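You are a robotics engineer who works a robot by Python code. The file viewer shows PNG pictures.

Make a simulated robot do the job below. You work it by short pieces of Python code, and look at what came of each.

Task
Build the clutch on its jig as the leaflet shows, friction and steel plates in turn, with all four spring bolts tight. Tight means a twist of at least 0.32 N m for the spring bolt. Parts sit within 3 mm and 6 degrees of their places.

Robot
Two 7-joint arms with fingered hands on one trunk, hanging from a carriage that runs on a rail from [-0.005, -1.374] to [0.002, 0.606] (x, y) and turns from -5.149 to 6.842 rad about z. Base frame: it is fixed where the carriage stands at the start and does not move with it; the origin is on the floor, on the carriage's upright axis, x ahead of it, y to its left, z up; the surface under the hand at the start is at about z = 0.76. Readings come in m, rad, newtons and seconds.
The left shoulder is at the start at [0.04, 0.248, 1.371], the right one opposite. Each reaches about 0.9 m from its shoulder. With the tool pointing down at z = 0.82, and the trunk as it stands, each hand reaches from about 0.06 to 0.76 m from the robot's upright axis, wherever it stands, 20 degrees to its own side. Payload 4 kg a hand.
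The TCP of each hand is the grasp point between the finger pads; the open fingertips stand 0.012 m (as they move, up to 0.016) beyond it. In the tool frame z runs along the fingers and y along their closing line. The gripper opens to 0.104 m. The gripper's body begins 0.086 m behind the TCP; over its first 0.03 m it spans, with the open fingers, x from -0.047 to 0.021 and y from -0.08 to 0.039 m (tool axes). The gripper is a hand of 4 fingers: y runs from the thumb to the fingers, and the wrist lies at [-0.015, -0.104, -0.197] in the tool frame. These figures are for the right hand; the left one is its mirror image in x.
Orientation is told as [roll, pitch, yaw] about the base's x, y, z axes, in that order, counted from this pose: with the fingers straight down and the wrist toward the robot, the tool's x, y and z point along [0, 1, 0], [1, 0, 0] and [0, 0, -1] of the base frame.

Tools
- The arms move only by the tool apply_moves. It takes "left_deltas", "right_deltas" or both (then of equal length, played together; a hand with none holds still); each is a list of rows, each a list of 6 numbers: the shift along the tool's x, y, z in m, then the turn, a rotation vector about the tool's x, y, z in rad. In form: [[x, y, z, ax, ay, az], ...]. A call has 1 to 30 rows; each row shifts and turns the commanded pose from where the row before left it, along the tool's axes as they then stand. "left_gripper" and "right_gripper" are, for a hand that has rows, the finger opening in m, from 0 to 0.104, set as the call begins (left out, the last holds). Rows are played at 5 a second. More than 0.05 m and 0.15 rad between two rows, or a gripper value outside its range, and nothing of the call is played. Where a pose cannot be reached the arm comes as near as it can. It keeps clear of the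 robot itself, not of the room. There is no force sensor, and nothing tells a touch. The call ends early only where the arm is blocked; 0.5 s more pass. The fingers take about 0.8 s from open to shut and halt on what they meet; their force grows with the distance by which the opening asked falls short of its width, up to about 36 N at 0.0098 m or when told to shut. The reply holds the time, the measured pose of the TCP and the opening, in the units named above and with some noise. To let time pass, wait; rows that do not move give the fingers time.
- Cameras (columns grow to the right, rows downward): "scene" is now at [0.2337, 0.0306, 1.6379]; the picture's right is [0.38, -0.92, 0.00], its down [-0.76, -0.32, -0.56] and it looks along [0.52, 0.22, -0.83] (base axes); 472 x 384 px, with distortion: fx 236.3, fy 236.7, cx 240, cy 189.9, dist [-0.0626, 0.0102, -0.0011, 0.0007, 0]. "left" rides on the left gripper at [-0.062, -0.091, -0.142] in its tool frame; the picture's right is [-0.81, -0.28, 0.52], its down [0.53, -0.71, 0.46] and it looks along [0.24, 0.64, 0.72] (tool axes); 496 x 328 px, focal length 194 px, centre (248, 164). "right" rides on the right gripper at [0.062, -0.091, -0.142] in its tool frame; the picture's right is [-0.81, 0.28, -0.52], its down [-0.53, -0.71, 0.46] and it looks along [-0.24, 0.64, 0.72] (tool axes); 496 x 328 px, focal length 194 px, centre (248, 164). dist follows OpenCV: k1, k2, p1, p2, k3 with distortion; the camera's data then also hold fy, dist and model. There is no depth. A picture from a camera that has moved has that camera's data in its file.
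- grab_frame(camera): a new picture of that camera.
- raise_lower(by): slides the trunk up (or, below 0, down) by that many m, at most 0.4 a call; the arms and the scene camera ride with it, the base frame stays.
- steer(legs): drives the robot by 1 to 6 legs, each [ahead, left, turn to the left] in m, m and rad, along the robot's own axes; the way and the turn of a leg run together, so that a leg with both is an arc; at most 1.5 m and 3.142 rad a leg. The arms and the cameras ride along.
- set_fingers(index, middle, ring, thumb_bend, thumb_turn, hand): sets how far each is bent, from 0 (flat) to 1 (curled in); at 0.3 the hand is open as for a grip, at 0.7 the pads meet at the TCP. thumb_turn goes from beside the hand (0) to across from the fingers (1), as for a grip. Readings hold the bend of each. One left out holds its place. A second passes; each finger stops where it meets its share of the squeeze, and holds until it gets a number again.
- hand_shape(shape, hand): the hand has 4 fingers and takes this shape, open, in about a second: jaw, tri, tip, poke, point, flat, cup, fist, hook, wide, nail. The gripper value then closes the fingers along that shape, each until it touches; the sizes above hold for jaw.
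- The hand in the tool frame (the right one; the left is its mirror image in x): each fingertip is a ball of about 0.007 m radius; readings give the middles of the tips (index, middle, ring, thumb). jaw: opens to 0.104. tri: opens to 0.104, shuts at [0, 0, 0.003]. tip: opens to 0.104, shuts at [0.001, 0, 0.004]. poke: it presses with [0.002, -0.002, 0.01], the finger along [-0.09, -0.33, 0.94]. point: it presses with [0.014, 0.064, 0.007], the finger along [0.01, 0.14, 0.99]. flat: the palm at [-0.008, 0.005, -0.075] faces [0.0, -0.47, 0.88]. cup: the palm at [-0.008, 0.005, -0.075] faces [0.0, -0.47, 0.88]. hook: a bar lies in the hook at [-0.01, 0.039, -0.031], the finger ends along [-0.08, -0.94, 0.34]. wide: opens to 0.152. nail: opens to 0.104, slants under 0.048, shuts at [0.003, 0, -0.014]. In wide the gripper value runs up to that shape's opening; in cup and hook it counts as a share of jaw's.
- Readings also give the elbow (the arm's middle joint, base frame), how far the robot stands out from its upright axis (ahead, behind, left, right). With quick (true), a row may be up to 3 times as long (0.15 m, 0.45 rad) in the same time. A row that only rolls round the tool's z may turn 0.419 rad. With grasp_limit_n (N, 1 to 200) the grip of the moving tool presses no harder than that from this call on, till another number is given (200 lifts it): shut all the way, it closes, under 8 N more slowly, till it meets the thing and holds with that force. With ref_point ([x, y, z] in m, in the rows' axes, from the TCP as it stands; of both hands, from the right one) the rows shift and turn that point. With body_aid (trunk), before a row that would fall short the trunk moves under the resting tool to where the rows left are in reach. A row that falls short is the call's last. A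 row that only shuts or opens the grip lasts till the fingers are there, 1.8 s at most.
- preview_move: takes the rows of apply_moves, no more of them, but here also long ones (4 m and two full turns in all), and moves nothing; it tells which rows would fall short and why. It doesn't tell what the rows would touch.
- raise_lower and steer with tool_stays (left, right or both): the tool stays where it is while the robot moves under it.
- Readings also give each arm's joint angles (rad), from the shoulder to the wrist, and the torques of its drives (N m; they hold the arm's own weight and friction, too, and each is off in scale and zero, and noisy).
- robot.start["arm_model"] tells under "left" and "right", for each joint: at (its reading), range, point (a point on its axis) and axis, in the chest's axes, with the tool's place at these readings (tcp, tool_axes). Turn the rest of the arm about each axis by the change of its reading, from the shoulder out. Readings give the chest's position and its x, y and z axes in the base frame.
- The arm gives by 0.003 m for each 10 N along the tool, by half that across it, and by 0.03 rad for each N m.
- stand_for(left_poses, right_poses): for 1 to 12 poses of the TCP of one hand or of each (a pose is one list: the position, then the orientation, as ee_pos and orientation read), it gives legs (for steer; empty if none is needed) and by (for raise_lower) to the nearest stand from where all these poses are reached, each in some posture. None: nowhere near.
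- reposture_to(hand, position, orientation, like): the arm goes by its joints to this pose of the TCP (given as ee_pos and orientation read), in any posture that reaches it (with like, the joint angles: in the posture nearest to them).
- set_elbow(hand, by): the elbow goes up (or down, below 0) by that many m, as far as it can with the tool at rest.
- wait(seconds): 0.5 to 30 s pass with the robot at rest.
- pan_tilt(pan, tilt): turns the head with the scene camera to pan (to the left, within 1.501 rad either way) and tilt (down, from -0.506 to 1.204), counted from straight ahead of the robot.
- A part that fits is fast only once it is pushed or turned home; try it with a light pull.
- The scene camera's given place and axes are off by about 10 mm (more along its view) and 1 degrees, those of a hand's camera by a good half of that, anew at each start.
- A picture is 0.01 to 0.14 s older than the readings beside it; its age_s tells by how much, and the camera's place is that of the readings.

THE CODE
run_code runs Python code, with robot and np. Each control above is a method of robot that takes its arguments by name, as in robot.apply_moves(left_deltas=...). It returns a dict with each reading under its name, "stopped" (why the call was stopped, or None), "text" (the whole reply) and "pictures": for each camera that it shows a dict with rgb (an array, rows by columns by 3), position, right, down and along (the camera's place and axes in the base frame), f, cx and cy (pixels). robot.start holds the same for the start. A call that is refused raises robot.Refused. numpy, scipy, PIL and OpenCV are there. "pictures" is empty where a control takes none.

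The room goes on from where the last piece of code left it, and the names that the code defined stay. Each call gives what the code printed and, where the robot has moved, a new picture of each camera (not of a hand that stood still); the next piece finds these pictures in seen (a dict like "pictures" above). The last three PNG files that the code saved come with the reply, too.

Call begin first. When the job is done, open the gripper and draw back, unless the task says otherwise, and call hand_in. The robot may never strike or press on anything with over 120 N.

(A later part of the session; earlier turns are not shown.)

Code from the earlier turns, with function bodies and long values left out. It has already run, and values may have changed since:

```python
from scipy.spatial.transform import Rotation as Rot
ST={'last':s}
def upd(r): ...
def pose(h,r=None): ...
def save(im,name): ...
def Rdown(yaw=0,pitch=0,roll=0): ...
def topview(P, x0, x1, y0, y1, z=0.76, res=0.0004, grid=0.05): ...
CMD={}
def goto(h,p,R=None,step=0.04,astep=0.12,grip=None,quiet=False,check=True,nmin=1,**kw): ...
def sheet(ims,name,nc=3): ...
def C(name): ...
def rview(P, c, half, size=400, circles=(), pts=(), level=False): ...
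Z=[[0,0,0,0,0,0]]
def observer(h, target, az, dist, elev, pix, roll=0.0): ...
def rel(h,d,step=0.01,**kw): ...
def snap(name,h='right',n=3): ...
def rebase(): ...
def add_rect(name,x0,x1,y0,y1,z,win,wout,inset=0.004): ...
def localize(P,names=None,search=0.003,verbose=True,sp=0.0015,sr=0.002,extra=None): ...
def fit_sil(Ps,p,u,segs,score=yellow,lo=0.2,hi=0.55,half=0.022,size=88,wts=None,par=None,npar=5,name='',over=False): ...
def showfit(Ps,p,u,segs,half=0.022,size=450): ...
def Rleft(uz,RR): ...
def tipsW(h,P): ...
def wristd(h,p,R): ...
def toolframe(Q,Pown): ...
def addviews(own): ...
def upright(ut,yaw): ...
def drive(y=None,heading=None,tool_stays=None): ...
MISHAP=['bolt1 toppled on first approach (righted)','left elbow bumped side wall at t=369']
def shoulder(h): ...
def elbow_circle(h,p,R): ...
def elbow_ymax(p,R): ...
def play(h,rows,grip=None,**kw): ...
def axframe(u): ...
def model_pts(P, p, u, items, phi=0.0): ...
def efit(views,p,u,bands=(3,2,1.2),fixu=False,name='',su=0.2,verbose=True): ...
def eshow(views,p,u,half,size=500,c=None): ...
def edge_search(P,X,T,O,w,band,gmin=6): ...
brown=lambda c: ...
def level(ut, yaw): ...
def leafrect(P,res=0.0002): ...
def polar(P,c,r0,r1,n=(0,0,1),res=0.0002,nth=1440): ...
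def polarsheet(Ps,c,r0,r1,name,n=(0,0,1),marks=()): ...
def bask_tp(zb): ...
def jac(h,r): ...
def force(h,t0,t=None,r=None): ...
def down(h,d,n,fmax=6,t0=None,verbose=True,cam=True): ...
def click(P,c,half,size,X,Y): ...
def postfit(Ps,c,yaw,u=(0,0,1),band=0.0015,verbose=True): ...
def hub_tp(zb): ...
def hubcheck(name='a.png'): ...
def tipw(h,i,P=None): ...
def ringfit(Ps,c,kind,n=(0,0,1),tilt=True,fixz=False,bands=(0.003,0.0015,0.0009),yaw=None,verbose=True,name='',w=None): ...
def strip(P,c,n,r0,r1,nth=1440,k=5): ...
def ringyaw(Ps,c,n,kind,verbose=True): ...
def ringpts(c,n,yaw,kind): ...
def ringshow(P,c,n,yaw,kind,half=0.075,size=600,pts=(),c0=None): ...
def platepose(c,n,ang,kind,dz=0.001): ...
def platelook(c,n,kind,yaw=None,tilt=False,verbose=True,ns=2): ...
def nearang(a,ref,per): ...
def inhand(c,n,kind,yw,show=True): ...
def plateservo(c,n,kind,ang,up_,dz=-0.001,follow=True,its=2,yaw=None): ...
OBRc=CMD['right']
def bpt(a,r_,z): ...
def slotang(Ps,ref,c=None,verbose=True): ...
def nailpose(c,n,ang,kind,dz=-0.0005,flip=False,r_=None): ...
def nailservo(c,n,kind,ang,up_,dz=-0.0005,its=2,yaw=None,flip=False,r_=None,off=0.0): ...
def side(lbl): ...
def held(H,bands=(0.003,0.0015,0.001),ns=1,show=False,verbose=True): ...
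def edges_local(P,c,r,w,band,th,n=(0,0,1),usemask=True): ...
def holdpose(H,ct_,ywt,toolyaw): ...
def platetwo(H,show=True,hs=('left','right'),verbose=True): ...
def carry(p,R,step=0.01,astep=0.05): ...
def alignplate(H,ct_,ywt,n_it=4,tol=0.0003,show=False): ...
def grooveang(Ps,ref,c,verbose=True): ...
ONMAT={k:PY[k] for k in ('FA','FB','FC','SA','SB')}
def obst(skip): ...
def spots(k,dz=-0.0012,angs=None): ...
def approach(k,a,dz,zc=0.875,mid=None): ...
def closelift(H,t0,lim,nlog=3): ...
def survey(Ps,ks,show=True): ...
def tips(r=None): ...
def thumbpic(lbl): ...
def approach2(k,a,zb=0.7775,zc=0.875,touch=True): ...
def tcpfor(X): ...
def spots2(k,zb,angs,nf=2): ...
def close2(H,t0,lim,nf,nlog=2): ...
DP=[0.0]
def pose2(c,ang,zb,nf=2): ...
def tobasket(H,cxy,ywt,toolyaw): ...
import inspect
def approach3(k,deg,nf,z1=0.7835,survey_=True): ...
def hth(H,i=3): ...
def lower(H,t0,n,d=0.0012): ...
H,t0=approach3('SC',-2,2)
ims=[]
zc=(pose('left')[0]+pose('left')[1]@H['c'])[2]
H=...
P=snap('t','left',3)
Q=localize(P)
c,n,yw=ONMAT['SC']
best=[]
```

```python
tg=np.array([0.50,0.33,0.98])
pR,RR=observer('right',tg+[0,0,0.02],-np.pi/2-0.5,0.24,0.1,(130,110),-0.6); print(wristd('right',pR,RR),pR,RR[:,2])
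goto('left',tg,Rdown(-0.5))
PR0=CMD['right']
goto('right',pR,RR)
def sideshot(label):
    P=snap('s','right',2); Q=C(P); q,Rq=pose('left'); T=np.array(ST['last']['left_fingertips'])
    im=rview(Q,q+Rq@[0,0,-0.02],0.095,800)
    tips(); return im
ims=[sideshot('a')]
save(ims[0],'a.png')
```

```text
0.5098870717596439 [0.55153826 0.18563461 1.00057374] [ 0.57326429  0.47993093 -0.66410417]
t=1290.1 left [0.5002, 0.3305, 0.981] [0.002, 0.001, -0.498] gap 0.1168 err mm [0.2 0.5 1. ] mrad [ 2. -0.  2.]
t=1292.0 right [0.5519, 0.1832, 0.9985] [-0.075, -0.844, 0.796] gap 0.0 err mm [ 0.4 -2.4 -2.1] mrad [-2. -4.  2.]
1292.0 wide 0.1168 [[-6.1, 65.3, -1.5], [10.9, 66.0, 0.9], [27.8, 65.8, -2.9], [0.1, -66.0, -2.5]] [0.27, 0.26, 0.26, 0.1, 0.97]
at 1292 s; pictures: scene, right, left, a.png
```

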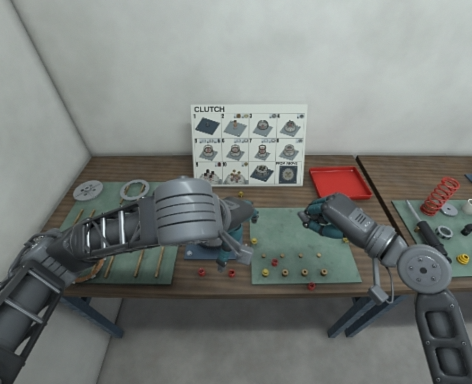

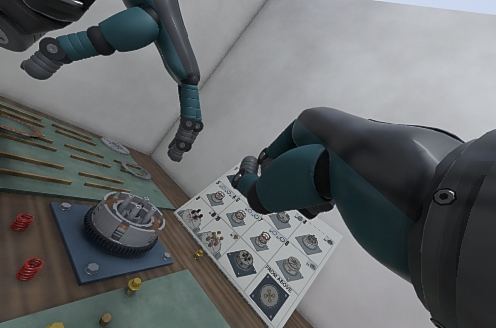

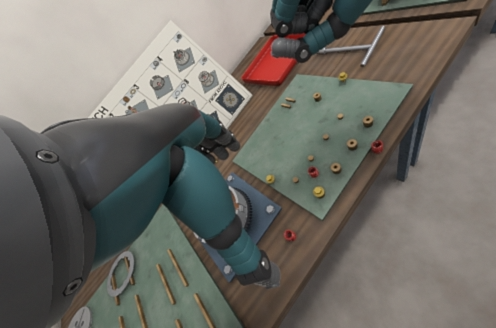

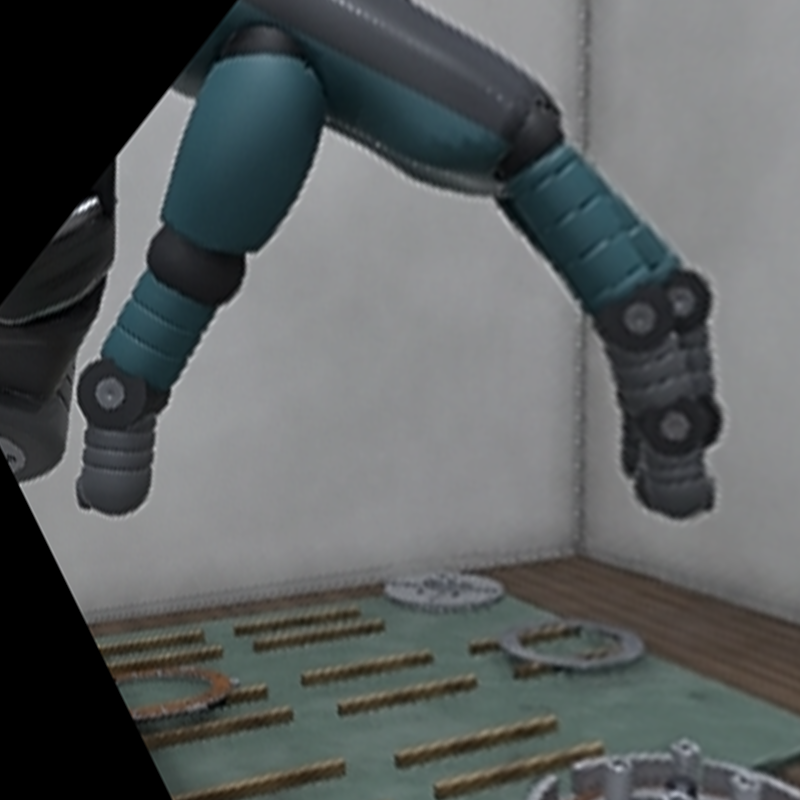

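```python
def thumbshot():
    P=snap('s','right',2); Q=C(P); q,Rq=pose('left'); T=np.array(ST['last']['left_fingertips'])
    tips(); return rview(Q,q+Rq@[0,-0.055,-0.012],0.04,500)
ims=[thumbshot()]
for b in (0.2,0.3,0.4,0.5):
    upd(robot.set_fingers(hand='left',thumb_bend=b)); upd(robot.wait(seconds=0.5)); ims.append(thumbshot())
upd(robot.set_fingers(hand='left',thumb_bend=0.3,thumb_turn=0.9)); upd(robot.wait(seconds=0.5)); ims.append(thumbshot())
sheet(ims,'a.png',3)
```

```text
1292.0 wide 0.1168 [[-6.1, 65.3, -1.5], [10.9, 66.0, 0.9], [27.8, 65.8, -2.9], [0.1, -66.0, -2.5]] [0.27, 0.26, 0.26, 0.1, 0.97]
1293.4 fingers 0.1179 [[-6.1, 65.3, -1.5], [10.9, 66.0, 0.9], [27.8, 65.8, -2.9], [1.2, -68.4, -2.8]] [0.27, 0.26, 0.26, 0.17, 0.97]
1294.8 fingers 0.1093 [[-6.1, 65.3, -1.5], [10.9, 66.0, 0.9], [27.8, 65.8, -2.9], [-0.7, -59.5, 1.1]] [0.27, 0.26, 0.26, 0.22, 0.97]
1296.2 fingers 0.0974 [[-6.1, 65.3, -1.5], [10.9, 66.0, 0.9], [27.8, 65.8, -2.9], [-0.9, -47.0, 3.4]] [0.27, 0.26, 0.26, 0.37, 0.97]
1298.0 fingers 0.0844 [[-6.1, 65.3, -1.5], [10.9, 66.0, 0.9], [27.8, 65.8, -2.9], [-3.9, -34.5, 4.1]] [0.27, 0.26, 0.26, 0.58, 0.97]
1299.5 fingers 0.1115 [[-6.1, 65.3, -1.5], [10.9, 66.0, 0.9], [27.8, 65.8, -2.9], [-15.6, -60.8, 0.8]] [0.27, 0.26, 0.26, 0.26, 0.88]
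at 1299 s; pictures: scene, left, a.png
```

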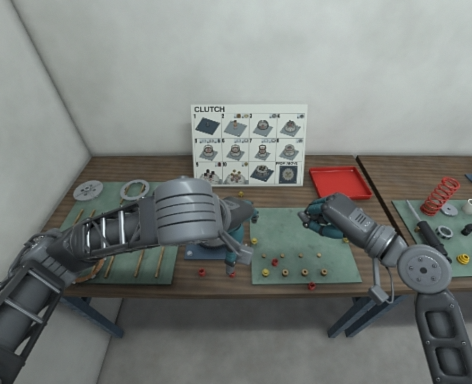

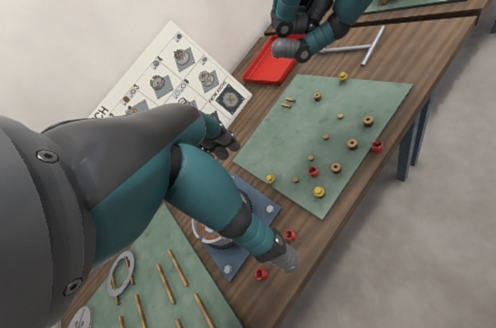

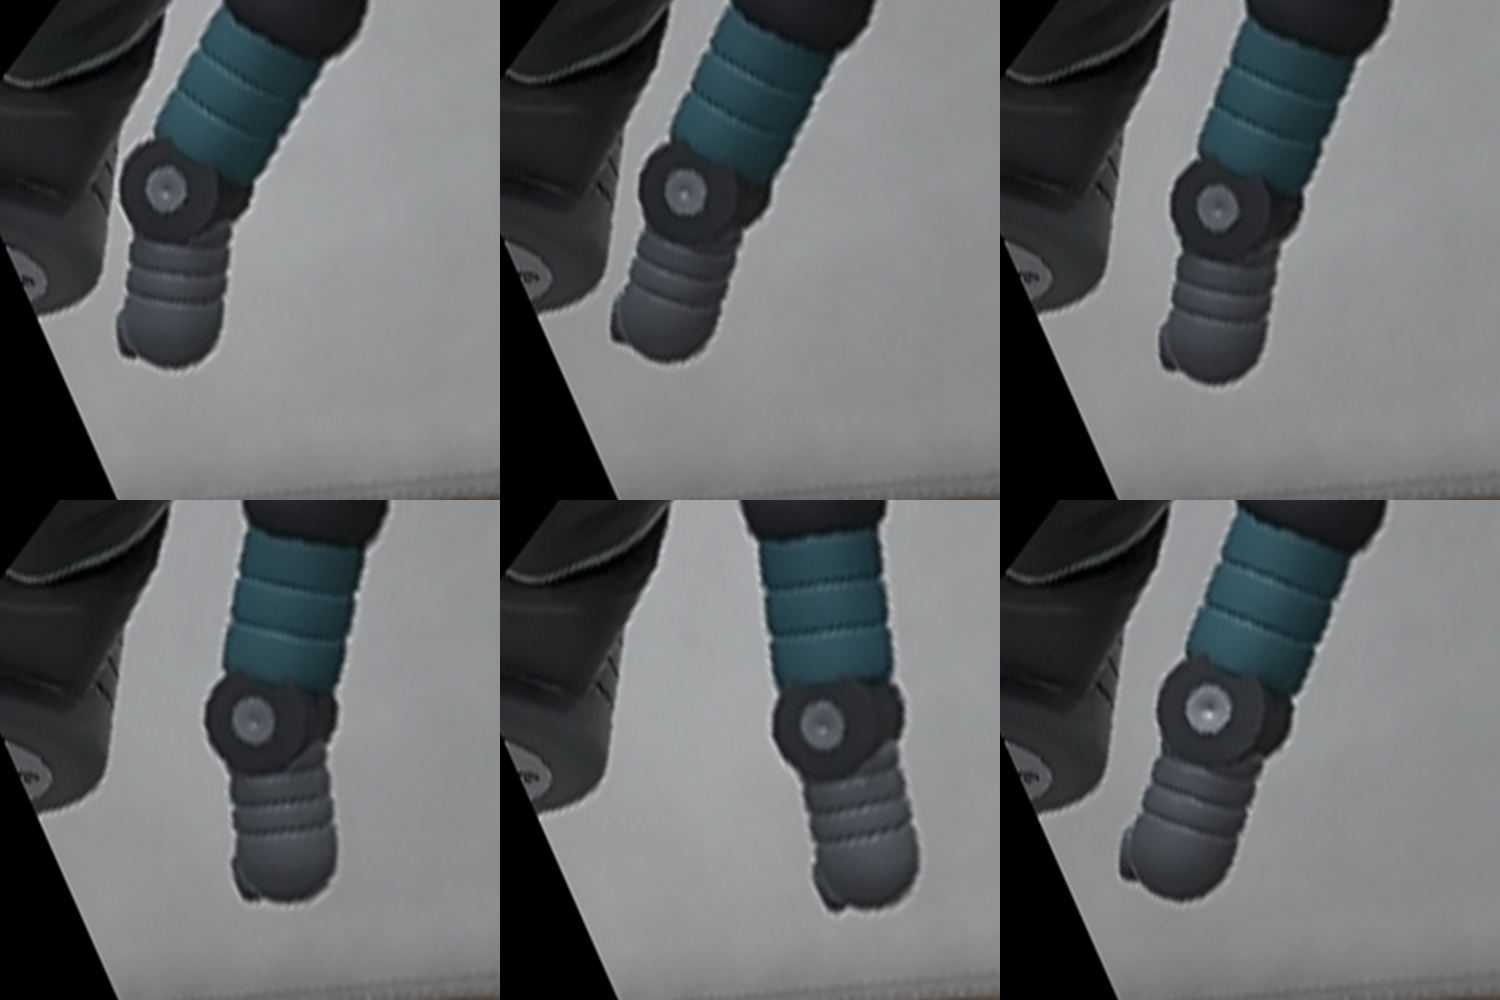

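```python
r=upd(robot.hand_shape(shape='wide',hand='left'))
ims=[]
for g in (0.135,0.128,0.122,0.116,0.110,0.100):
    play('left',Z*3,grip=g,grasp_limit_n=200); ims.append(thumbshot())
sheet(ims,'a.png',3)
```

```text
1302.1 wide 0.1341 [[-6.2, 73.0, -6.9], [10.8, 73.7, -6.0], [27.7, 75.0, -10.5], [0.3, -73.4, -6.4]] [0.22, 0.22, 0.19, 0.0, 1.0]
1303.3 wide 0.1276 [[-5.5, 70.9, -4.9], [10.6, 71.2, -4.1], [27.9, 72.0, -7.4], [0.2, -71.0, -5.0]] [0.23, 0.24, 0.22, 0.0, 1.0]
1304.5 wide 0.1211 [[-6.3, 67.2, -3.1], [11.1, 68.6, -0.8], [26.9, 69.1, -5.4], [0.4, -69.7, -2.8]] [0.26, 0.25, 0.24, 0.02, 0.98]
1305.7 wide 0.1139 [[-5.7, 65.3, 0.1], [10.5, 65.1, 0.7], [26.1, 65.6, -3.5], [-0.8, -63.7, -1.0]] [0.27, 0.27, 0.26, 0.18, 0.97]
1306.8 wide 0.1102 [[-5.9, 61.6, 0.3], [10.9, 61.9, 2.2], [27.0, 63.4, -1.0], [-0.1, -62.3, 0.2]] [0.29, 0.28, 0.28, 0.38, 0.97]
1308.1 wide 0.0969 [[-5.1, 56.9, 3.5], [11.2, 56.7, 3.9], [27.7, 58.8, 0.1], [0.3, -57.6, 2.0]] [0.31, 0.31, 0.31, 0.35, 0.97]
at 1308 s; pictures: scene, left, a.png
```

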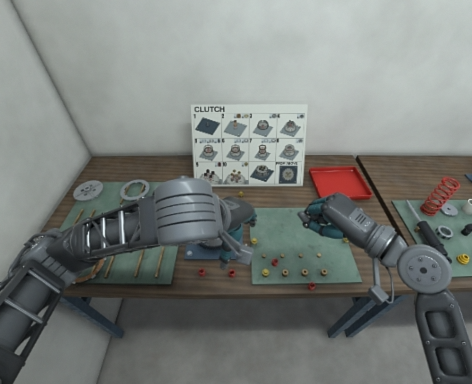

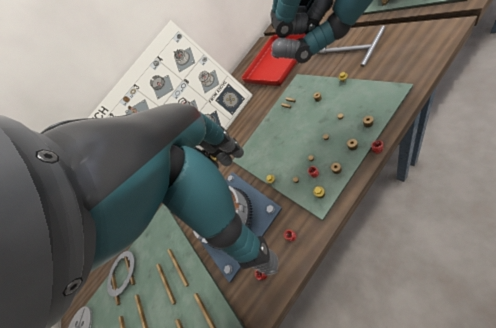

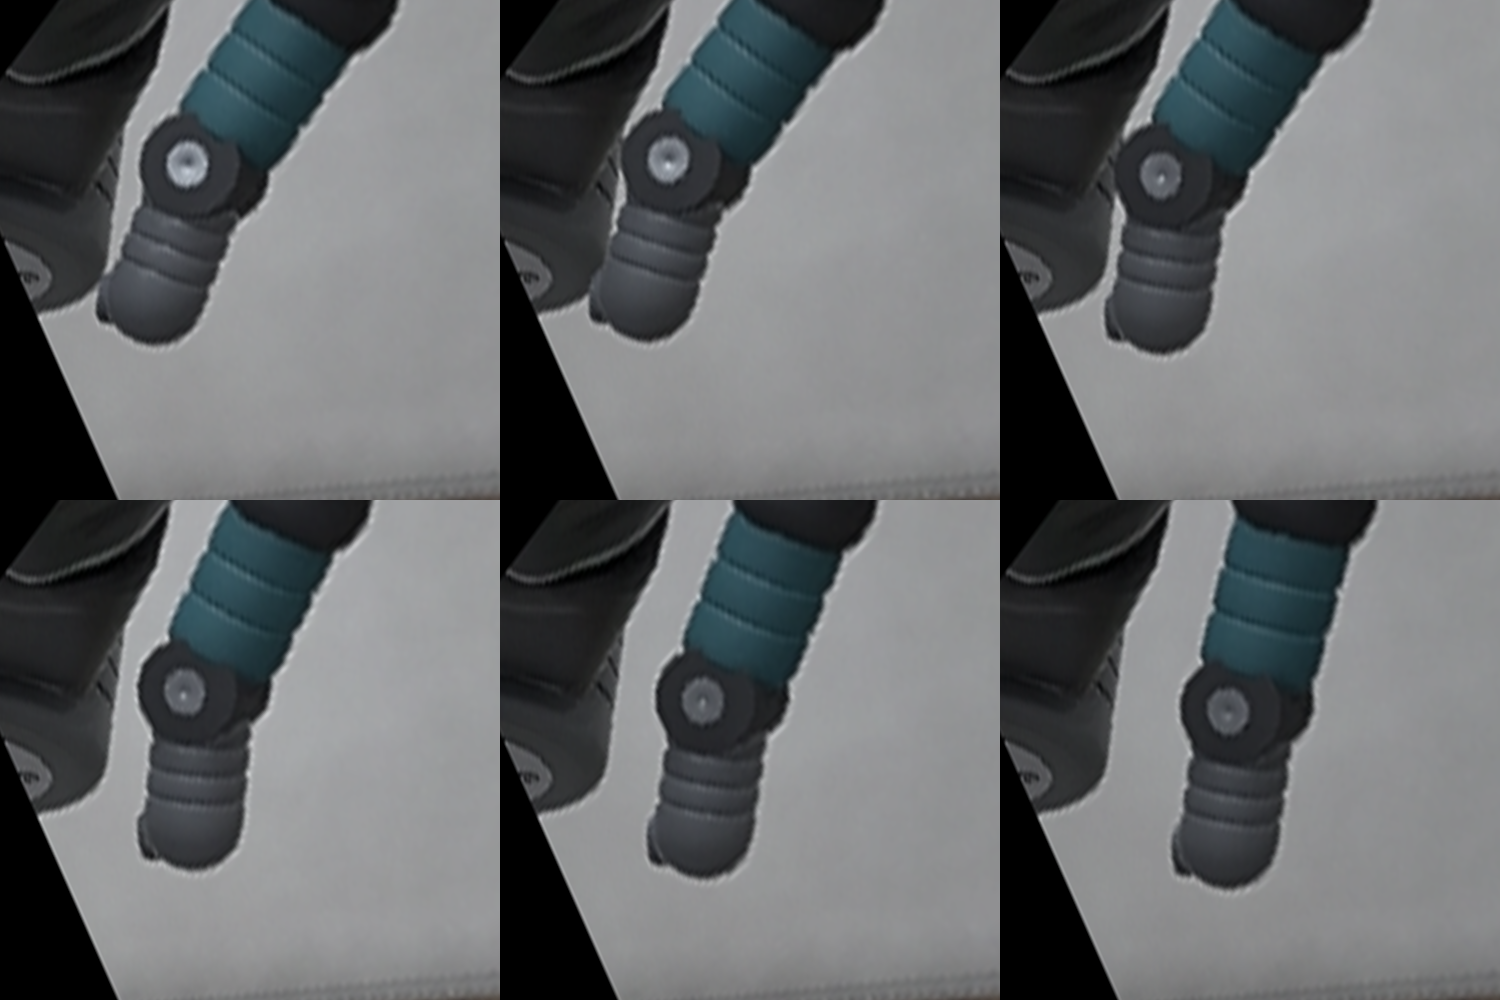

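```python
goto('right',PR0[0]+[-0.05,0.05,0.05],PR0[1],quiet=True)
play('left',Z*3,grip=0.125); play('left',Z*3,grip=0.118)
goto('left',[0.62,0.6,0.92],Rdown(-0.1),quiet=True)
DP[0]=0.0
p,R=pose2(ONMAT['SC'][0],np.radians(-2),0.84,2); goto('left',p,R,quiet=True)
GA=np.array([0.0014,-0.002,0.0012])
H,t0=approach3('SC',-2,2,z1=0.7815)
H=lower(H,t0,3); tips()
```

```text
t=1317.5 z 0.7777 c [ 2.8 -6.4 20. ] n [-0.001  0.048] ang 13.6 r,h [[71.9, 24.1], [71.5, 23.9], [75.6, 28.1], [60.9, 19.0]] gap 0.1182
offset [ -3.3   1.6 -19. ]
t=1319.0 z 0.7778 c [ 1.2 -1.1  4.6] n [-0.     0.046] ang 13.7 r,h [[67.3, 8.3], [67.2, 8.1], [71.9, 12.3], [65.4, 3.5]] gap 0.1182
0.7811 [0.8623 0.7203 0.7814] [-1.   0.1  1.2]
t=1320.0 z 0.7778 c [ 0.9 -1.3  4.2] n [-0.001  0.048] ang 13.5 r,h [[67.5, 8.0], [67.5, 7.8], [72.2, 12.0], [65.1, 3.0]] gap 0.1182
0.7799 [0.8615 0.7204 0.7812] [-0.5  0.1  0.7]
t=1320.4 z 0.7768 c [ 1.  -1.3  2.8] n [-0.004  0.049] ang 13.7 r,h [[67.6, 6.8], [67.5, 6.5], [72.2, 10.6], [65.0, 1.5]] gap 0.1182
0.7787 [0.8612 0.7201 0.7786] [-1.  -0.1  1.3]
t=1320.8 z 0.7770 c [ 1.1 -1.2  1.7] n [-0.002  0.049] ang 13.7 r,h [[67.5, 5.6], [67.5, 5.4], [72.2, 9.6], [65.1, 0.5]] gap 0.1182
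1320.8 wide 0.1182 [[-6.1, 66.1, -0.6], [10.3, 65.8, -0.4], [27.8, 66.2, -4.6], [-0.8, -66.2, -1.9]] [0.27, 0.26, 0.26, 0.07, 0.98]
at 1321 s; pictures: scene, right, left
```

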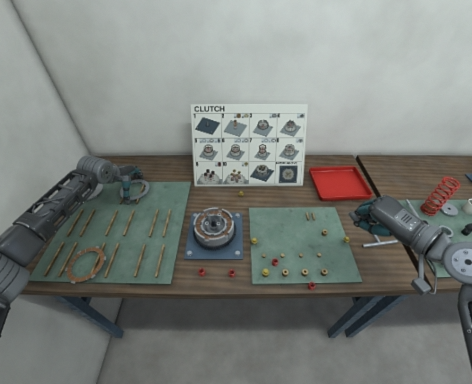

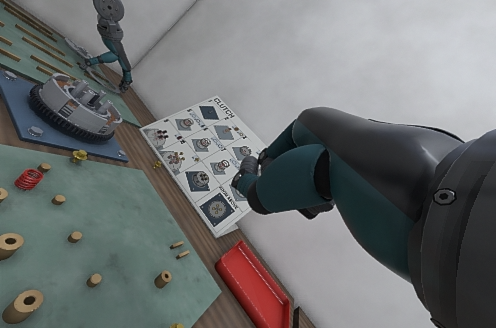

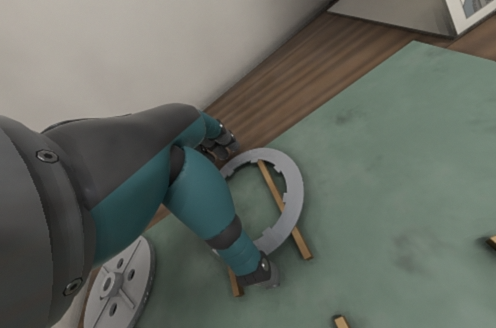

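```python
def pitchabout(pt,a,d=(0,0,0)):
    p,R=CMD['left']; pt=np.array(pt); Rn=R@Rot.from_rotvec([a,0,0]).as_matrix(); goto('left',p+R@pt-Rn@pt+d,Rn,quiet=True,check=False)
pitchabout([0,-0.066,-0.002],0.007,np.array([0.0015,0,-0.0012])); H=held(H,ns=2); print(force('left',t0).round(1))
H=lower(H,t0,1,0.001)
```

```text
t=1321.5 z 0.7776 c [ 1.5 -2.  -0.4] n [-0.006  0.039] ang 13.8 r,h [[68.4, 2.9], [68.3, 2.6], [72.9, 6.7], [64.3, -0.9]] gap 0.1182
[-0.  -0.1  0.2]
0.7761 [0.8613 0.7195 0.7761] [-0.5  0.1  1. ]
t=1322.0 z 0.7774 c [ 1.  -1.7 -1.2] n [-0.003  0.038] ang 13.7 r,h [[68.2, 2.0], [68.1, 1.7], [72.8, 5.9], [64.5, -1.8]] gap 0.1182
at 1322 s; pictures: scene, left
```

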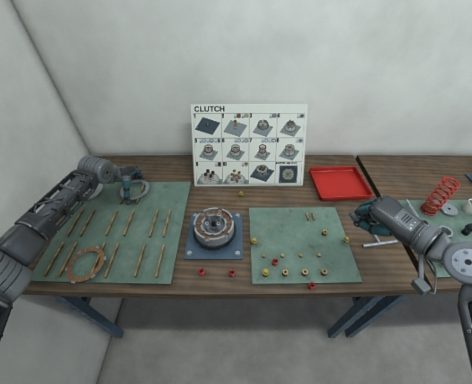

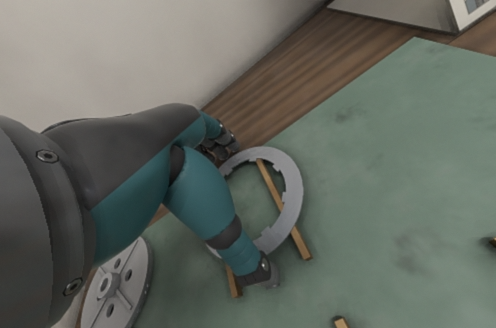

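```python
H=lower(H,t0,1,0.0005)
def close3(H,lim,nf=2,tg=0.45):
    play('left',Z,grasp_limit_n=lim)
    a=dict(index=tg,middle=tg)
    if nf==3: a['ring']=tg+0.02
    upd(robot.set_fingers(hand='left',**a)); tips()
    for i in range(6):
        T0=np.array(ST['last']['left_fingertips']); r=upd(robot.wait(seconds=0.5)); tips()
        if np.abs(np.array(r['left_fingertips'])-T0).max()<0.0007: break
    H=dict(H); H['c']=np.array([H['c'][0],-0.007,H['c'][2]]); return held(H,bands=(0.004,0.002,0.001),show=True)
ims=[]; H=close3(H,3.0)
sheet(ims,'a.png',2)
```

```text
0.7756 [0.8613 0.7194 0.7761] [-0.1  0.2  0.7]
t=1322.2 z 0.7777 c [ 1.  -1.7 -1.5] n [-0.003  0.039] ang 14.0 r,h [[68.1, 1.7], [68.1, 1.5], [72.8, 5.6], [64.5, -2.1]] gap 0.1182
1323.8 fingers 0.108 [[-6.8, 56.0, 2.4], [11.0, 56.5, 1.1], [27.8, 66.2, -4.6], [-0.8, -66.2, -1.9]] [0.34, 0.32, 0.26, 0.07, 0.97]
1324.3 fingers 0.1042 [[-6.5, 52.4, 2.7], [11.0, 53.2, 1.4], [27.8, 66.2, -4.6], [-0.2, -66.5, -2.4]] [0.36, 0.35, 0.26, 0.05, 0.97]
1324.9 fingers 0.103 [[-6.7, 50.3, 2.8], [11.3, 52.1, 1.0], [27.8, 66.2, -4.6], [-0.2, -66.5, -2.4]] [0.37, 0.36, 0.26, 0.04, 0.97]
1325.4 fingers 0.103 [[-6.5, 50.4, 2.4], [11.5, 50.6, 2.6], [27.8, 66.2, -4.6], [-0.1, -68.7, -3.2]] [0.37, 0.37, 0.26, 0.03, 0.97]
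1325.9 fingers 0.103 [[-6.5, 50.4, 2.4], [11.5, 50.6, 2.6], [27.8, 66.2, -4.6], [-0.1, -68.7, -3.2]] [0.37, 0.37, 0.26, 0.03, 0.97]
t=1325.9 z 0.7775 c [ 0.8 -9.6 -1.8] n [-0.004  0.04 ] ang 14.2 r,h [[60.6, -1.7], [61.3, -2.0], [80.3, 5.7], [59.1, -0.9]] gap 0.103
at 1326 s; pictures: scene, left, a.png
```

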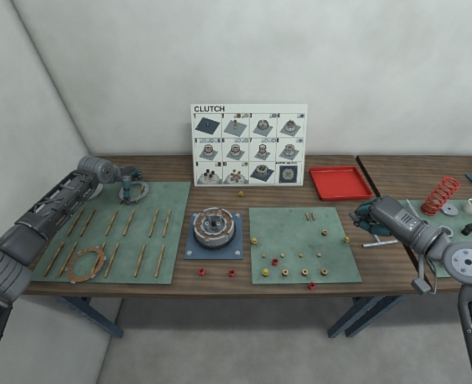

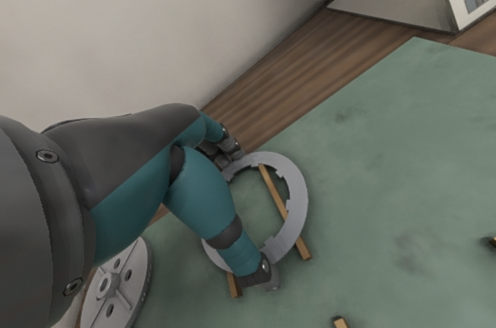

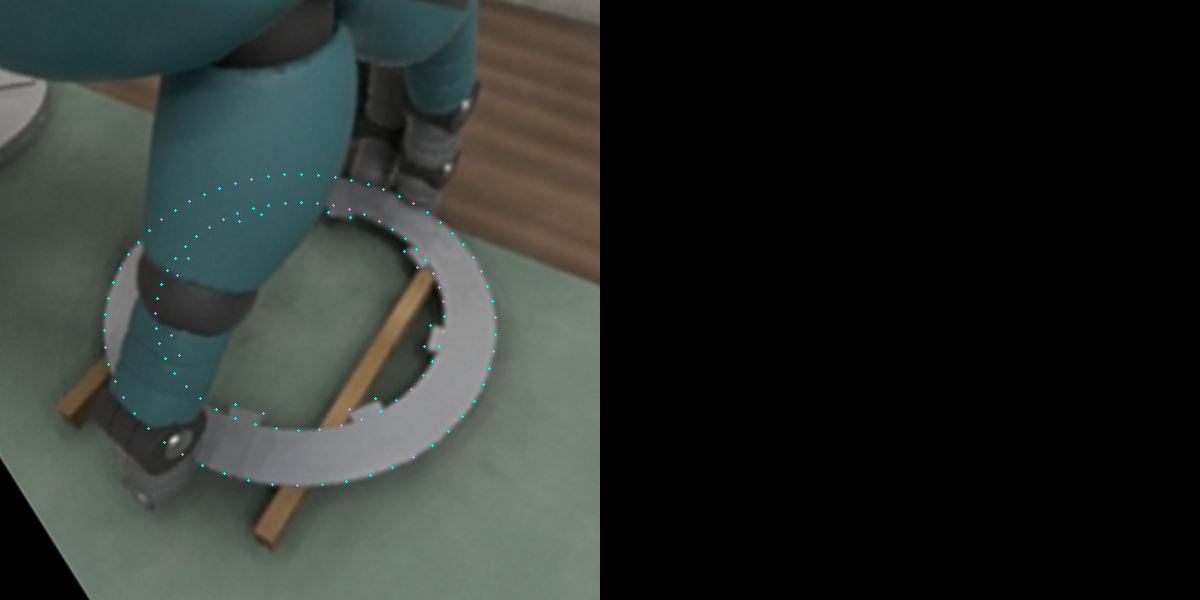

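```python
for i in range(3):
    r=rel('left',[0,0,-0.0008],quiet=True); F=force('left',t0); print(CMD['left'][0][2].round(4),F.round(1)); H=held(H,ns=1); tips()
    if hth(H)<-0.0025 or F[2]>4.5: break
```

```text
0.7748 [-0.1  0.1  1.2]
t=1326.3 z 0.7777 c [ 0.8 -9.8 -2.2] n [-0.002  0.042] ang 14.2 r,h [[60.8, -2.0], [61.5, -2.2], [80.5, 5.6], [58.9, -1.4]] gap 0.103
1326.3 fingers 0.103 [[-6.5, 50.4, 2.4], [11.5, 50.6, 2.6], [27.8, 66.2, -4.6], [-0.1, -68.7, -3.2]] [0.37, 0.37, 0.26, 0.03, 0.97]
0.774 [-1.8  0.2  3.1]
t=1326.9 z 0.7778 c [  0.8 -10.1  -2.6] n [-0.002  0.041] ang 14.3 r,h [[61.0, -2.5], [61.8, -2.7], [80.8, 5.1], [58.6, -1.8]] gap 0.1031
1326.9 fingers 0.1031 [[-6.5, 50.4, 2.4], [11.5, 50.6, 2.6], [27.8, 66.2, -4.6], [-0.1, -68.7, -3.2]] [0.38, 0.37, 0.26, 0.02, 0.97]
0.7732 [-1.9 -0.2  4.2]
t=1327.4 z 0.7779 c [  0.7 -10.3  -2.9] n [-0.002  0.04 ] ang 14.3 r,h [[61.3, -2.8], [60.7, -3.7], [81.1, 4.8], [58.4, -2.0]] gap 0.1031
1327.4 fingers 0.1031 [[-6.5, 50.4, 2.4], [10.8, 49.3, 3.2], [27.8, 66.2, -4.6], [-0.1, -68.7, -3.2]] [0.38, 0.37, 0.26, 0.02, 0.97]
at 1327 s; pictures: scene
```

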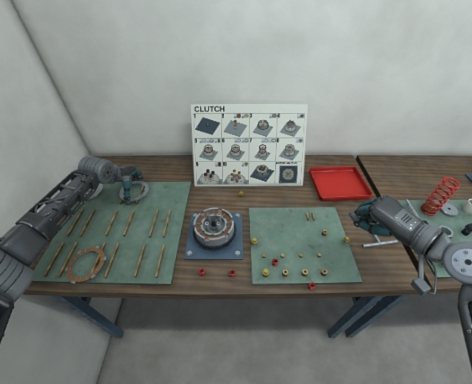

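```python
ims=[]
for i in range(4):
    r=rel('left',[0,0,0.002],quiet=True); H=held(H,ns=1,show=True); tips()
    if hth(H)>0.0: break
sheet(ims,'a.png',2)
```

```text
t=1328.1 z 0.7779 c [  0.7 -10.   -2.4] n [-0.001  0.043] ang 14.3 r,h [[61.0, -2.2], [60.3, -3.0], [80.7, 5.5], [58.7, -1.7]] gap 0.1031
1328.1 fingers 0.1031 [[-6.5, 50.4, 2.4], [10.8, 49.3, 3.2], [27.8, 66.2, -4.6], [-0.1, -68.7, -3.2]] [0.38, 0.37, 0.26, 0.02, 0.97]
t=1328.7 z 0.7782 c [  0.8 -10.1  -1.8] n [-0.003  0.038] ang 14.5 r,h [[61.1, -1.9], [60.4, -2.8], [80.8, 5.6], [58.6, -0.8]] gap 0.1031
1328.7 fingers 0.1031 [[-6.5, 50.4, 2.4], [10.8, 49.3, 3.2], [27.8, 66.2, -4.6], [-0.1, -68.7, -3.2]] [0.38, 0.37, 0.26, 0.02, 0.97]
t=1329.2 z 0.7812 c [  0.7 -10.2  -1.7] n [-0.021  0.035] ang 14.3 r,h [[61.1, -1.9], [60.4, -3.1], [80.9, 5.0], [58.6, -0.6]] gap 0.1031
1329.2 fingers 0.1031 [[-6.5, 50.4, 2.4], [10.8, 49.3, 3.2], [27.8, 66.2, -4.6], [-0.1, -68.7, -3.2]] [0.38, 0.37, 0.26, 0.02, 0.97]
t=1329.6 z 0.7814 c [  0.7 -10.1  -1.7] n [-0.027  0.035] ang 14.1 r,h [[61.1, -1.8], [60.4, -3.1], [80.9, 4.9], [58.6, -0.5]] gap 0.1031
1329.6 fingers 0.1031 [[-6.5, 50.4, 2.4], [10.8, 49.3, 3.2], [27.8, 66.2, -4.6], [-0.1, -68.7, -3.2]] [0.38, 0.37, 0.26, 0.02, 0.97]
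at 1330 s; pictures: scene, left, a.png
```

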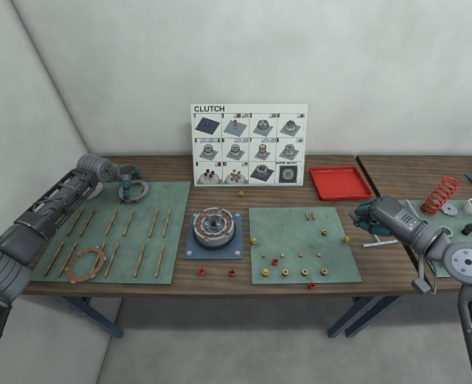

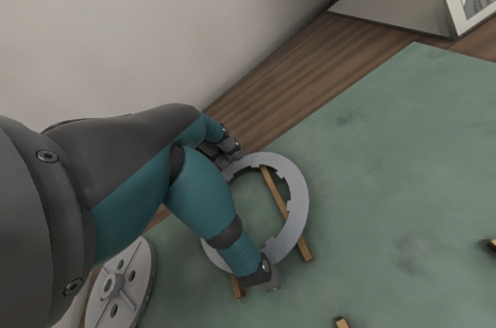

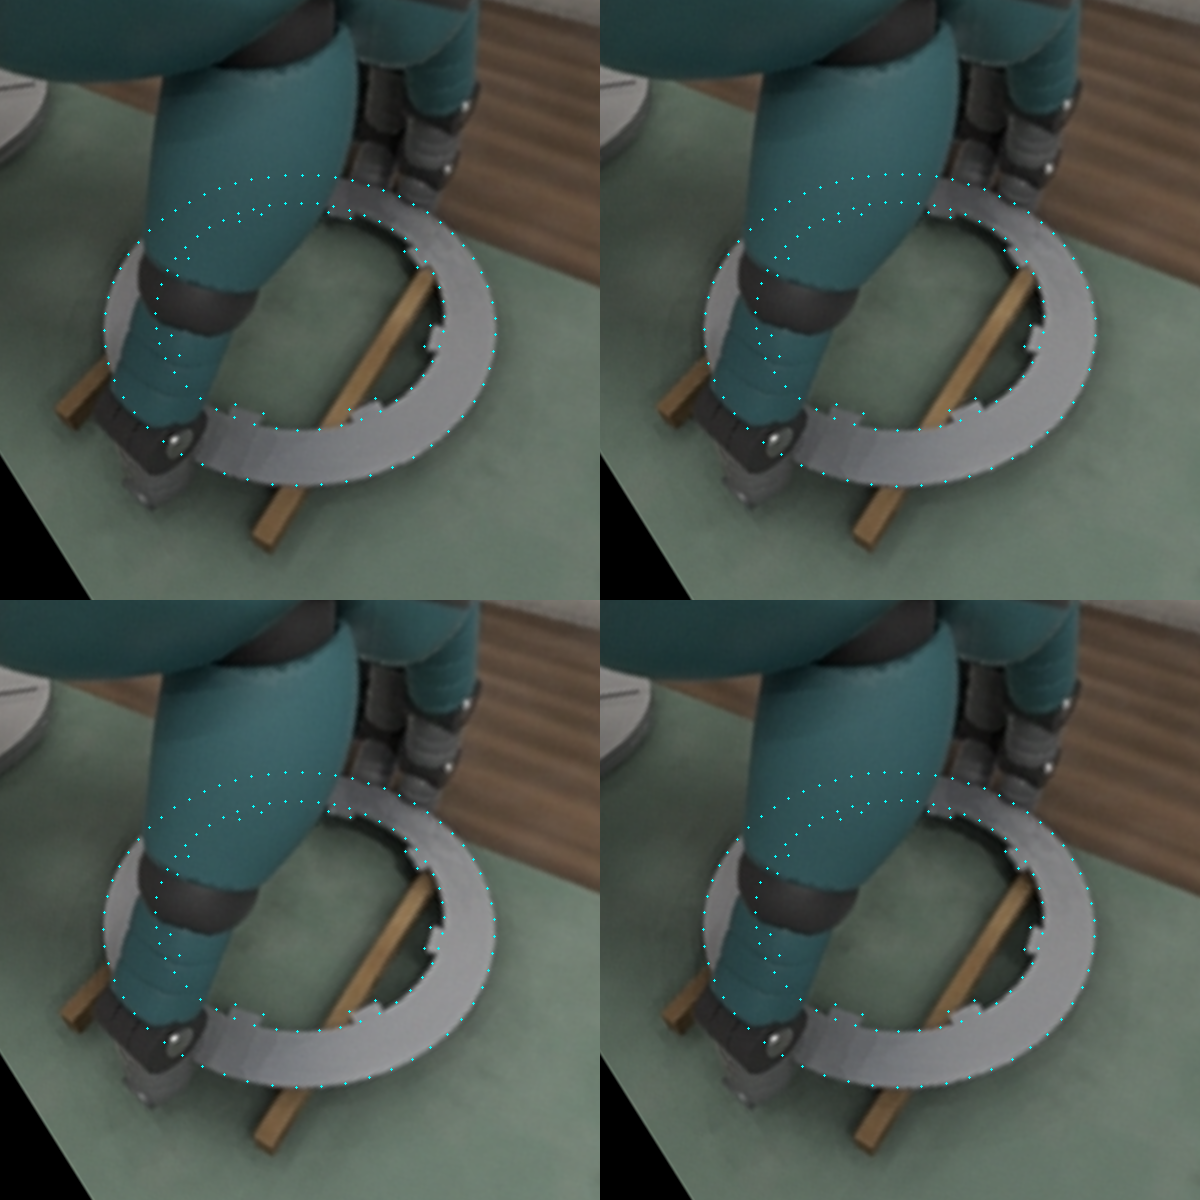

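```python
q,Rq=pose('left'); cc=q+Rq@H['c']; print(cc)
d=np.array([0.703-cc[0],0.725-cc[1],0.001])
rel('left',d,step=0.02,quiet=True); ims=[]; H=held(H,ns=1,show=True)
rel('left',[0,0,-0.0055],step=0.003,quiet=True); H=held(H,ns=1,show=True); tips(); print(pose('left')[0],CMD['left'][0])
sheet(ims,'a.png',2)
```

```text
[0.85297508 0.72162828 0.78163445]
t=1331.6 z 0.7827 c [  0.9 -10.1  -1.6] n [-0.039  0.033] ang 14.4 r,h [[61.0, -1.7], [60.3, -3.2], [80.8, 4.5], [58.6, -0.3]] gap 0.1031
t=1332.4 z 0.7763 c [  0.9 -10.   -1.6] n [-0.01   0.033] ang 14.5 r,h [[61.0, -1.9], [60.3, -2.9], [80.7, 5.2], [58.7, -0.4]] gap 0.1031
1332.4 fingers 0.1031 [[-6.5, 50.4, 2.4], [10.8, 49.3, 3.2], [27.8, 66.2, -4.6], [-0.1, -68.7, -3.2]] [0.38, 0.37, 0.26, 0.02, 0.97]
[0.7138 0.7243 0.777 ] [0.71201475 0.72469656 0.77665591]
at 1332 s; pictures: scene, left, a.png
```

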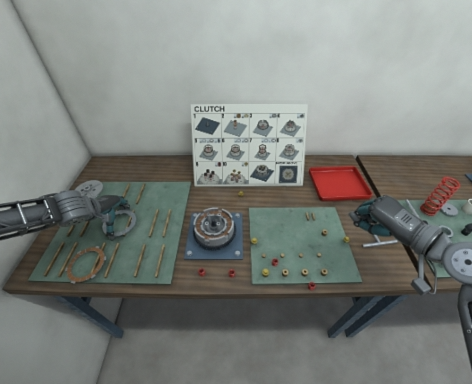

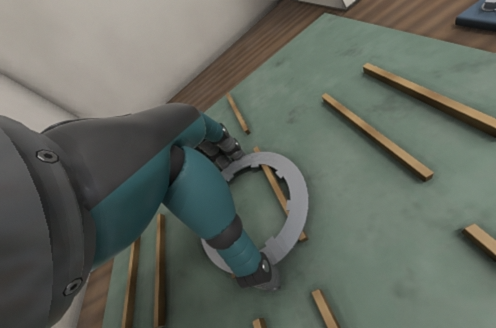

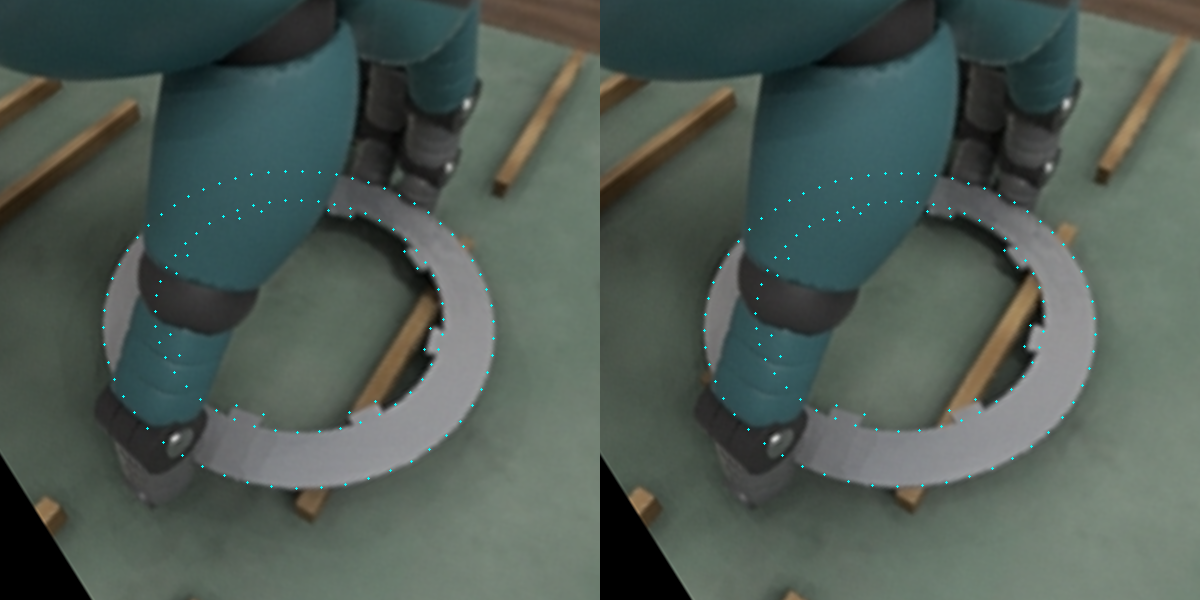

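```python
t0=np.array(ST['last']['left_joint torques'])
for i in range(3):
    r=rel('left',[0,0,-0.0009],quiet=True); F=force('left',t0); print(CMD['left'][0][2].round(4),F.round(1)); H=held(H,ns=1)
    if F[2]>3: break
ims=[]
rel('left',[0,0,0.006],step=0.003,quiet=True); H=held(H,ns=1)
if hth(H)<0.0:
    q,Rq=pose('left'); cc=q+Rq@H['c']; print(cc)
    rel('left',[0,0,0.7915-cc[2]],step=0.005,quiet=True)
    rel('left',[0.557-cc[0],0.588-cc[1],0],step=0.02,quiet=True); H=held(H,ns=1,show=True)
    q,Rq=pose('left'); cc=q+Rq@H['c']; print(cc)
    rel('left',[0,0,0.7775-cc[2]],step=0.005,quiet=True); H=held(H,ns=1,show=True); tips()
sheet(ims,'a.png',2)
```

```text
0.7758 [ 1.3  0.2 -0.9]
t=1332.7 z 0.7762 c [  0.9 -10.1  -1.6] n [-0.009  0.034] ang 14.4 r,h [[61.0, -1.9], [60.3, -2.9], [80.7, 5.3], [58.7, -0.4]] gap 0.1031
0.7749 [-0.2  0.3  1.6]
t=1333.1 z 0.7761 c [  0.9 -10.1  -1.7] n [-0.004  0.034] ang 14.4 r,h [[61.1, -2.0], [60.4, -2.9], [80.8, 5.4], [58.6, -0.5]] gap 0.1031
0.774 [0.8 0.4 2.7]
t=1333.7 z 0.7770 c [  0.9 -10.5  -2.4] n [-0.003  0.036] ang 14.6 r,h [[60.2, -3.3], [61.8, -1.9], [81.2, 4.9], [58.2, -1.3]] gap 0.1027
t=1334.5 z 0.7809 c [  0.9 -10.4  -1.8] n [0.   0.03] ang 14.4 r,h [[60.0, -3.1], [61.9, -3.0], [81.1, 5.1], [58.3, -0.3]] gap 0.1029
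[0.70380855 0.72612158 0.78062546]
t=1338.4 z 0.7911 c [  0.9 -10.5  -1.6] n [0.004 0.029] ang 14.4 r,h [[60.1, -3.0], [62.0, -2.8], [81.2, 5.3], [58.2, -0.1]] gap 0.1029
[0.55608498 0.58588287 0.79145937]
t=1339.3 z 0.7773 c [  0.9 -10.5  -1.9] n [-0.002  0.03 ] ang 14.5 r,h [[60.1, -3.2], [62.0, -3.1], [81.1, 4.9], [58.3, -0.5]] gap 0.1029
1339.3 fingers 0.1029 [[-6.9, 49.0, 3.1], [11.3, 50.5, 3.0], [27.8, 66.2, -4.6], [-0.1, -68.7, -3.2]] [0.38, 0.38, 0.26, 0.02, 0.97]
at 1339 s; pictures: scene, left, a.png
```

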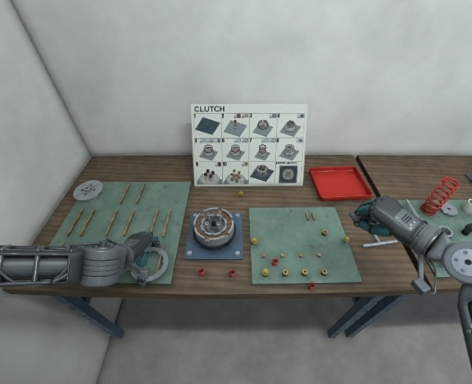

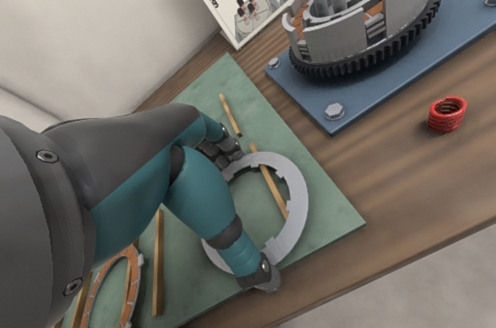

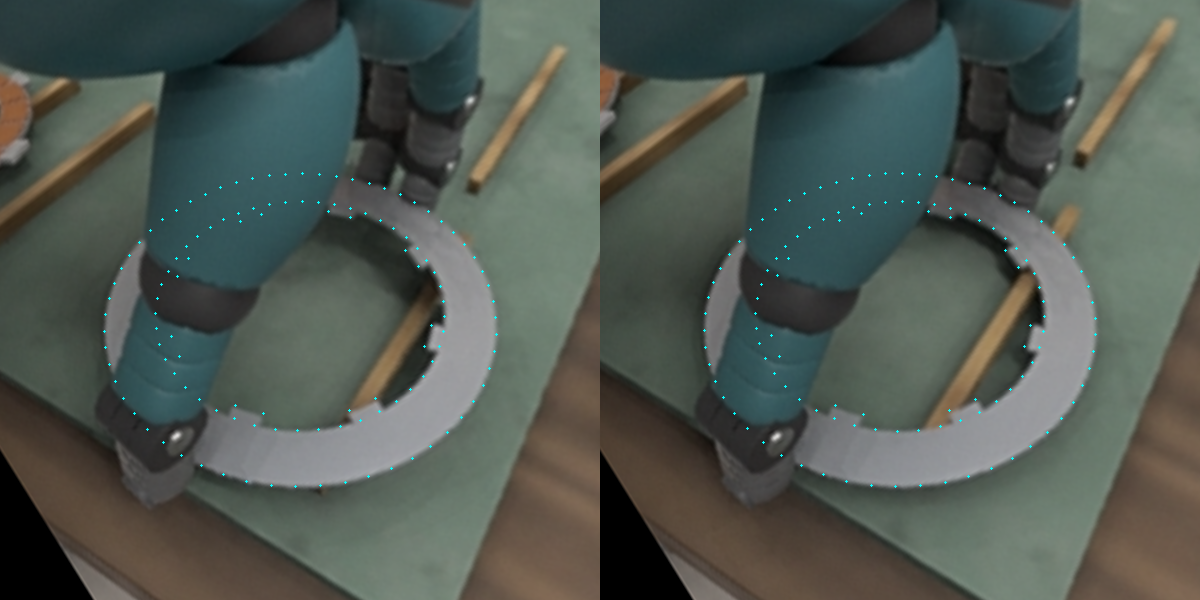

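```python
play('left',Z*3,grip=0.128,grasp_limit_n=200); rel('left',[0,0,0.05],step=0.015,quiet=True)
drive(None,-0.093,tool_stays='left')
goto('right',OBRc[0]+[0,0,0.03],OBRc[1],quiet=True); goto('right',*OBRc)
play('left',Z*3,grip=0.117)
P=snap('t','left',3); Q=localize(P); ONMAT['SC']=(np.array([0.556,0.586,0.778]),np.array([0,0,1.]),0.); survey([Q],['SC'])
c,n,yw=ONMAT['SC']; save(ringshow(Q,c,n,yw,'S',0.085,700),'a.png'); tips()
```

```text
t=1346.1 left: [0.5662, 0.5811, 0.8247] [0.004, -0.04, -0.066] gap 0.13 | right: [0.6852, 0.2997, 0.9538] [-0.26, -0.695, 1.147] gap 0.0 stopped: None
robot [0.0031, 0.4174, -0.098] chest [0.002, 0.4148, 1.1167] out [0.718, 0.094, 0.561, 0.432] elbows [0.2417, 0.8712, 0.9437] [0.2455, 0.0342, 0.9218] stopped None
t=1348.2 right [0.7529, 0.2802, 0.9039] [-0.261, -0.697, 1.147] gap 0.0 err mm [ 1.2  1.6 -0.3] mrad [ 1. -1. -2.]
loc left [] 32 dv [-1.8 -1.9  0.2  1.4 -1.5 -2.2] sd [0.11 0.06 0.06 0.3  0.65 0.46] med res 0.41
 yaw deg [10.74] -> 10.74
SC S c [0.5564 0.5862 0.7773] n [-0.009  0.007  1.   ] pts 160 inl 0.9 rms 0.16
   moved [ 0.4  0.2 -0.7]
1349.6 wide 0.1172 [[-5.8, 65.2, -1.0], [11.8, 66.0, 0.1], [26.8, 66.3, -3.2], [0.2, -66.0, -1.8]] [0.28, 0.27, 0.26, 0.13, 0.97]
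at 1350 s; pictures: scene, right, left, a.png
```

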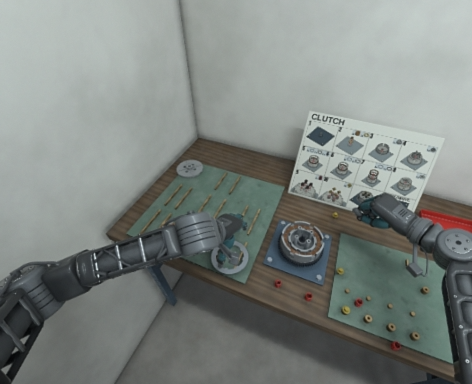

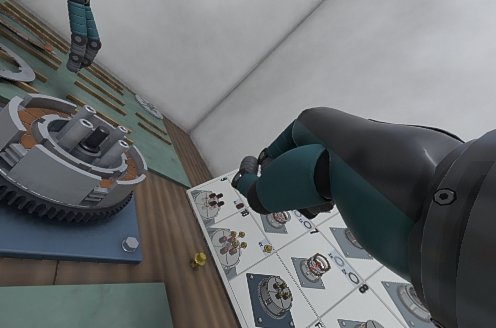

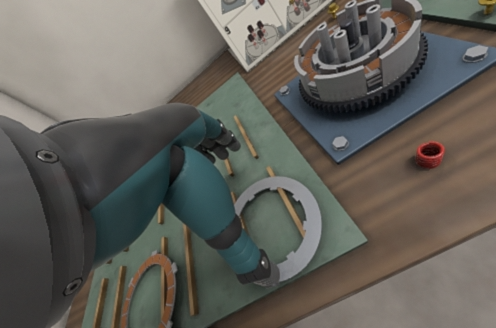

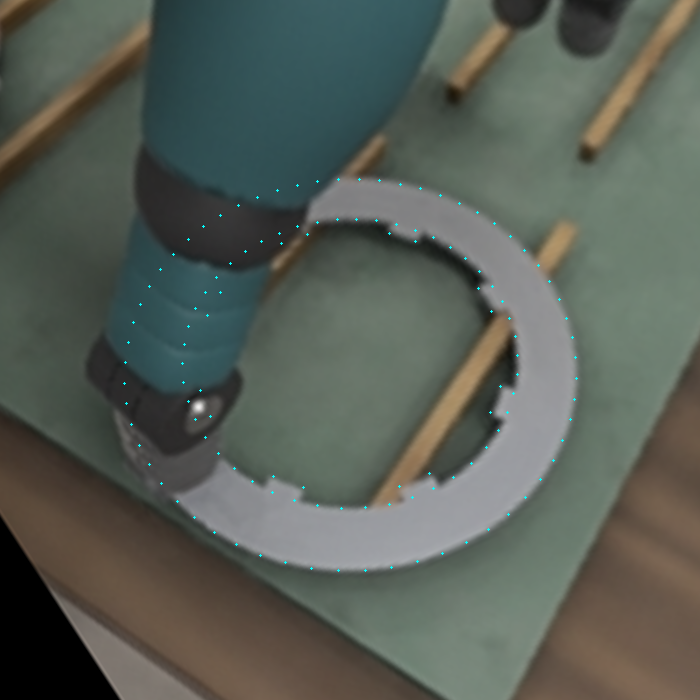

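```python
DP[0]=-0.011; GA=np.array([0.0014,-0.003,0.0012])
ONMAT['SC'][0][2]=0.778
H,t0=approach3('SC',-5,2,z1=0.7825)
H=lower(H,t0,4,0.0015); tips()
```

```text
t=1350.5 z 0.7787 c [ 1.3 -5.5 21. ] n [-0.002  0.062] ang 17.0 r,h [[69.5, 26.3], [70.8, 25.2], [74.6, 28.5], [61.8, 19.0]] gap 0.1172
offset [ -1.3   0.1 -19.9]
t=1351.8 z 0.7769 c [ 1.5 -3.9  6. ] n [0.002 0.057] ang 16.8 r,h [[69.0, 10.9], [70.2, 9.9], [74.0, 13.2], [62.4, 4.2]] gap 0.1172
0.7815 [0.5591 0.5856 0.7825] [-0.8  0.6  0.9]
t=1352.9 z 0.7778 c [ 0.8 -3.8  5. ] n [-0.001  0.058] ang 16.9 r,h [[68.9, 10.1], [70.3, 9.0], [74.2, 12.3], [62.5, 3.2]] gap 0.1172
0.78 [0.5601 0.5849 0.7815] [-0.8  0.5  0.7]
t=1353.2 z 0.7771 c [ 0.9 -3.8  4.7] n [0.002 0.058] ang 16.9 r,h [[68.9, 9.7], [70.3, 8.7], [74.2, 12.0], [62.5, 2.8]] gap 0.1172
0.7785 [0.5576 0.5849 0.7799] [-1.   0.5  0.9]
t=1353.7 z 0.7762 c [ 0.9 -3.7  2.6] n [0.002 0.057] ang 16.8 r,h [[68.9, 7.5], [70.3, 6.5], [74.2, 9.8], [62.5, 0.8]] gap 0.1172
0.777 [0.5576 0.5859 0.777 ] [-0.8  0.6  0.7]
t=1354.2 z 0.7766 c [ 1.  -3.5  0.4] n [-0.     0.056] ang 17.0 r,h [[68.9, 5.3], [70.2, 4.2], [74.1, 7.5], [62.5, -1.3]] gap 0.1172
1354.2 wide 0.1172 [[-5.8, 65.2, -1.0], [11.8, 66.0, 0.1], [26.8, 66.3, -3.2], [0.2, -66.0, -1.8]] [0.28, 0.27, 0.26, 0.13, 0.97]
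at 1354 s; pictures: scene, left
```

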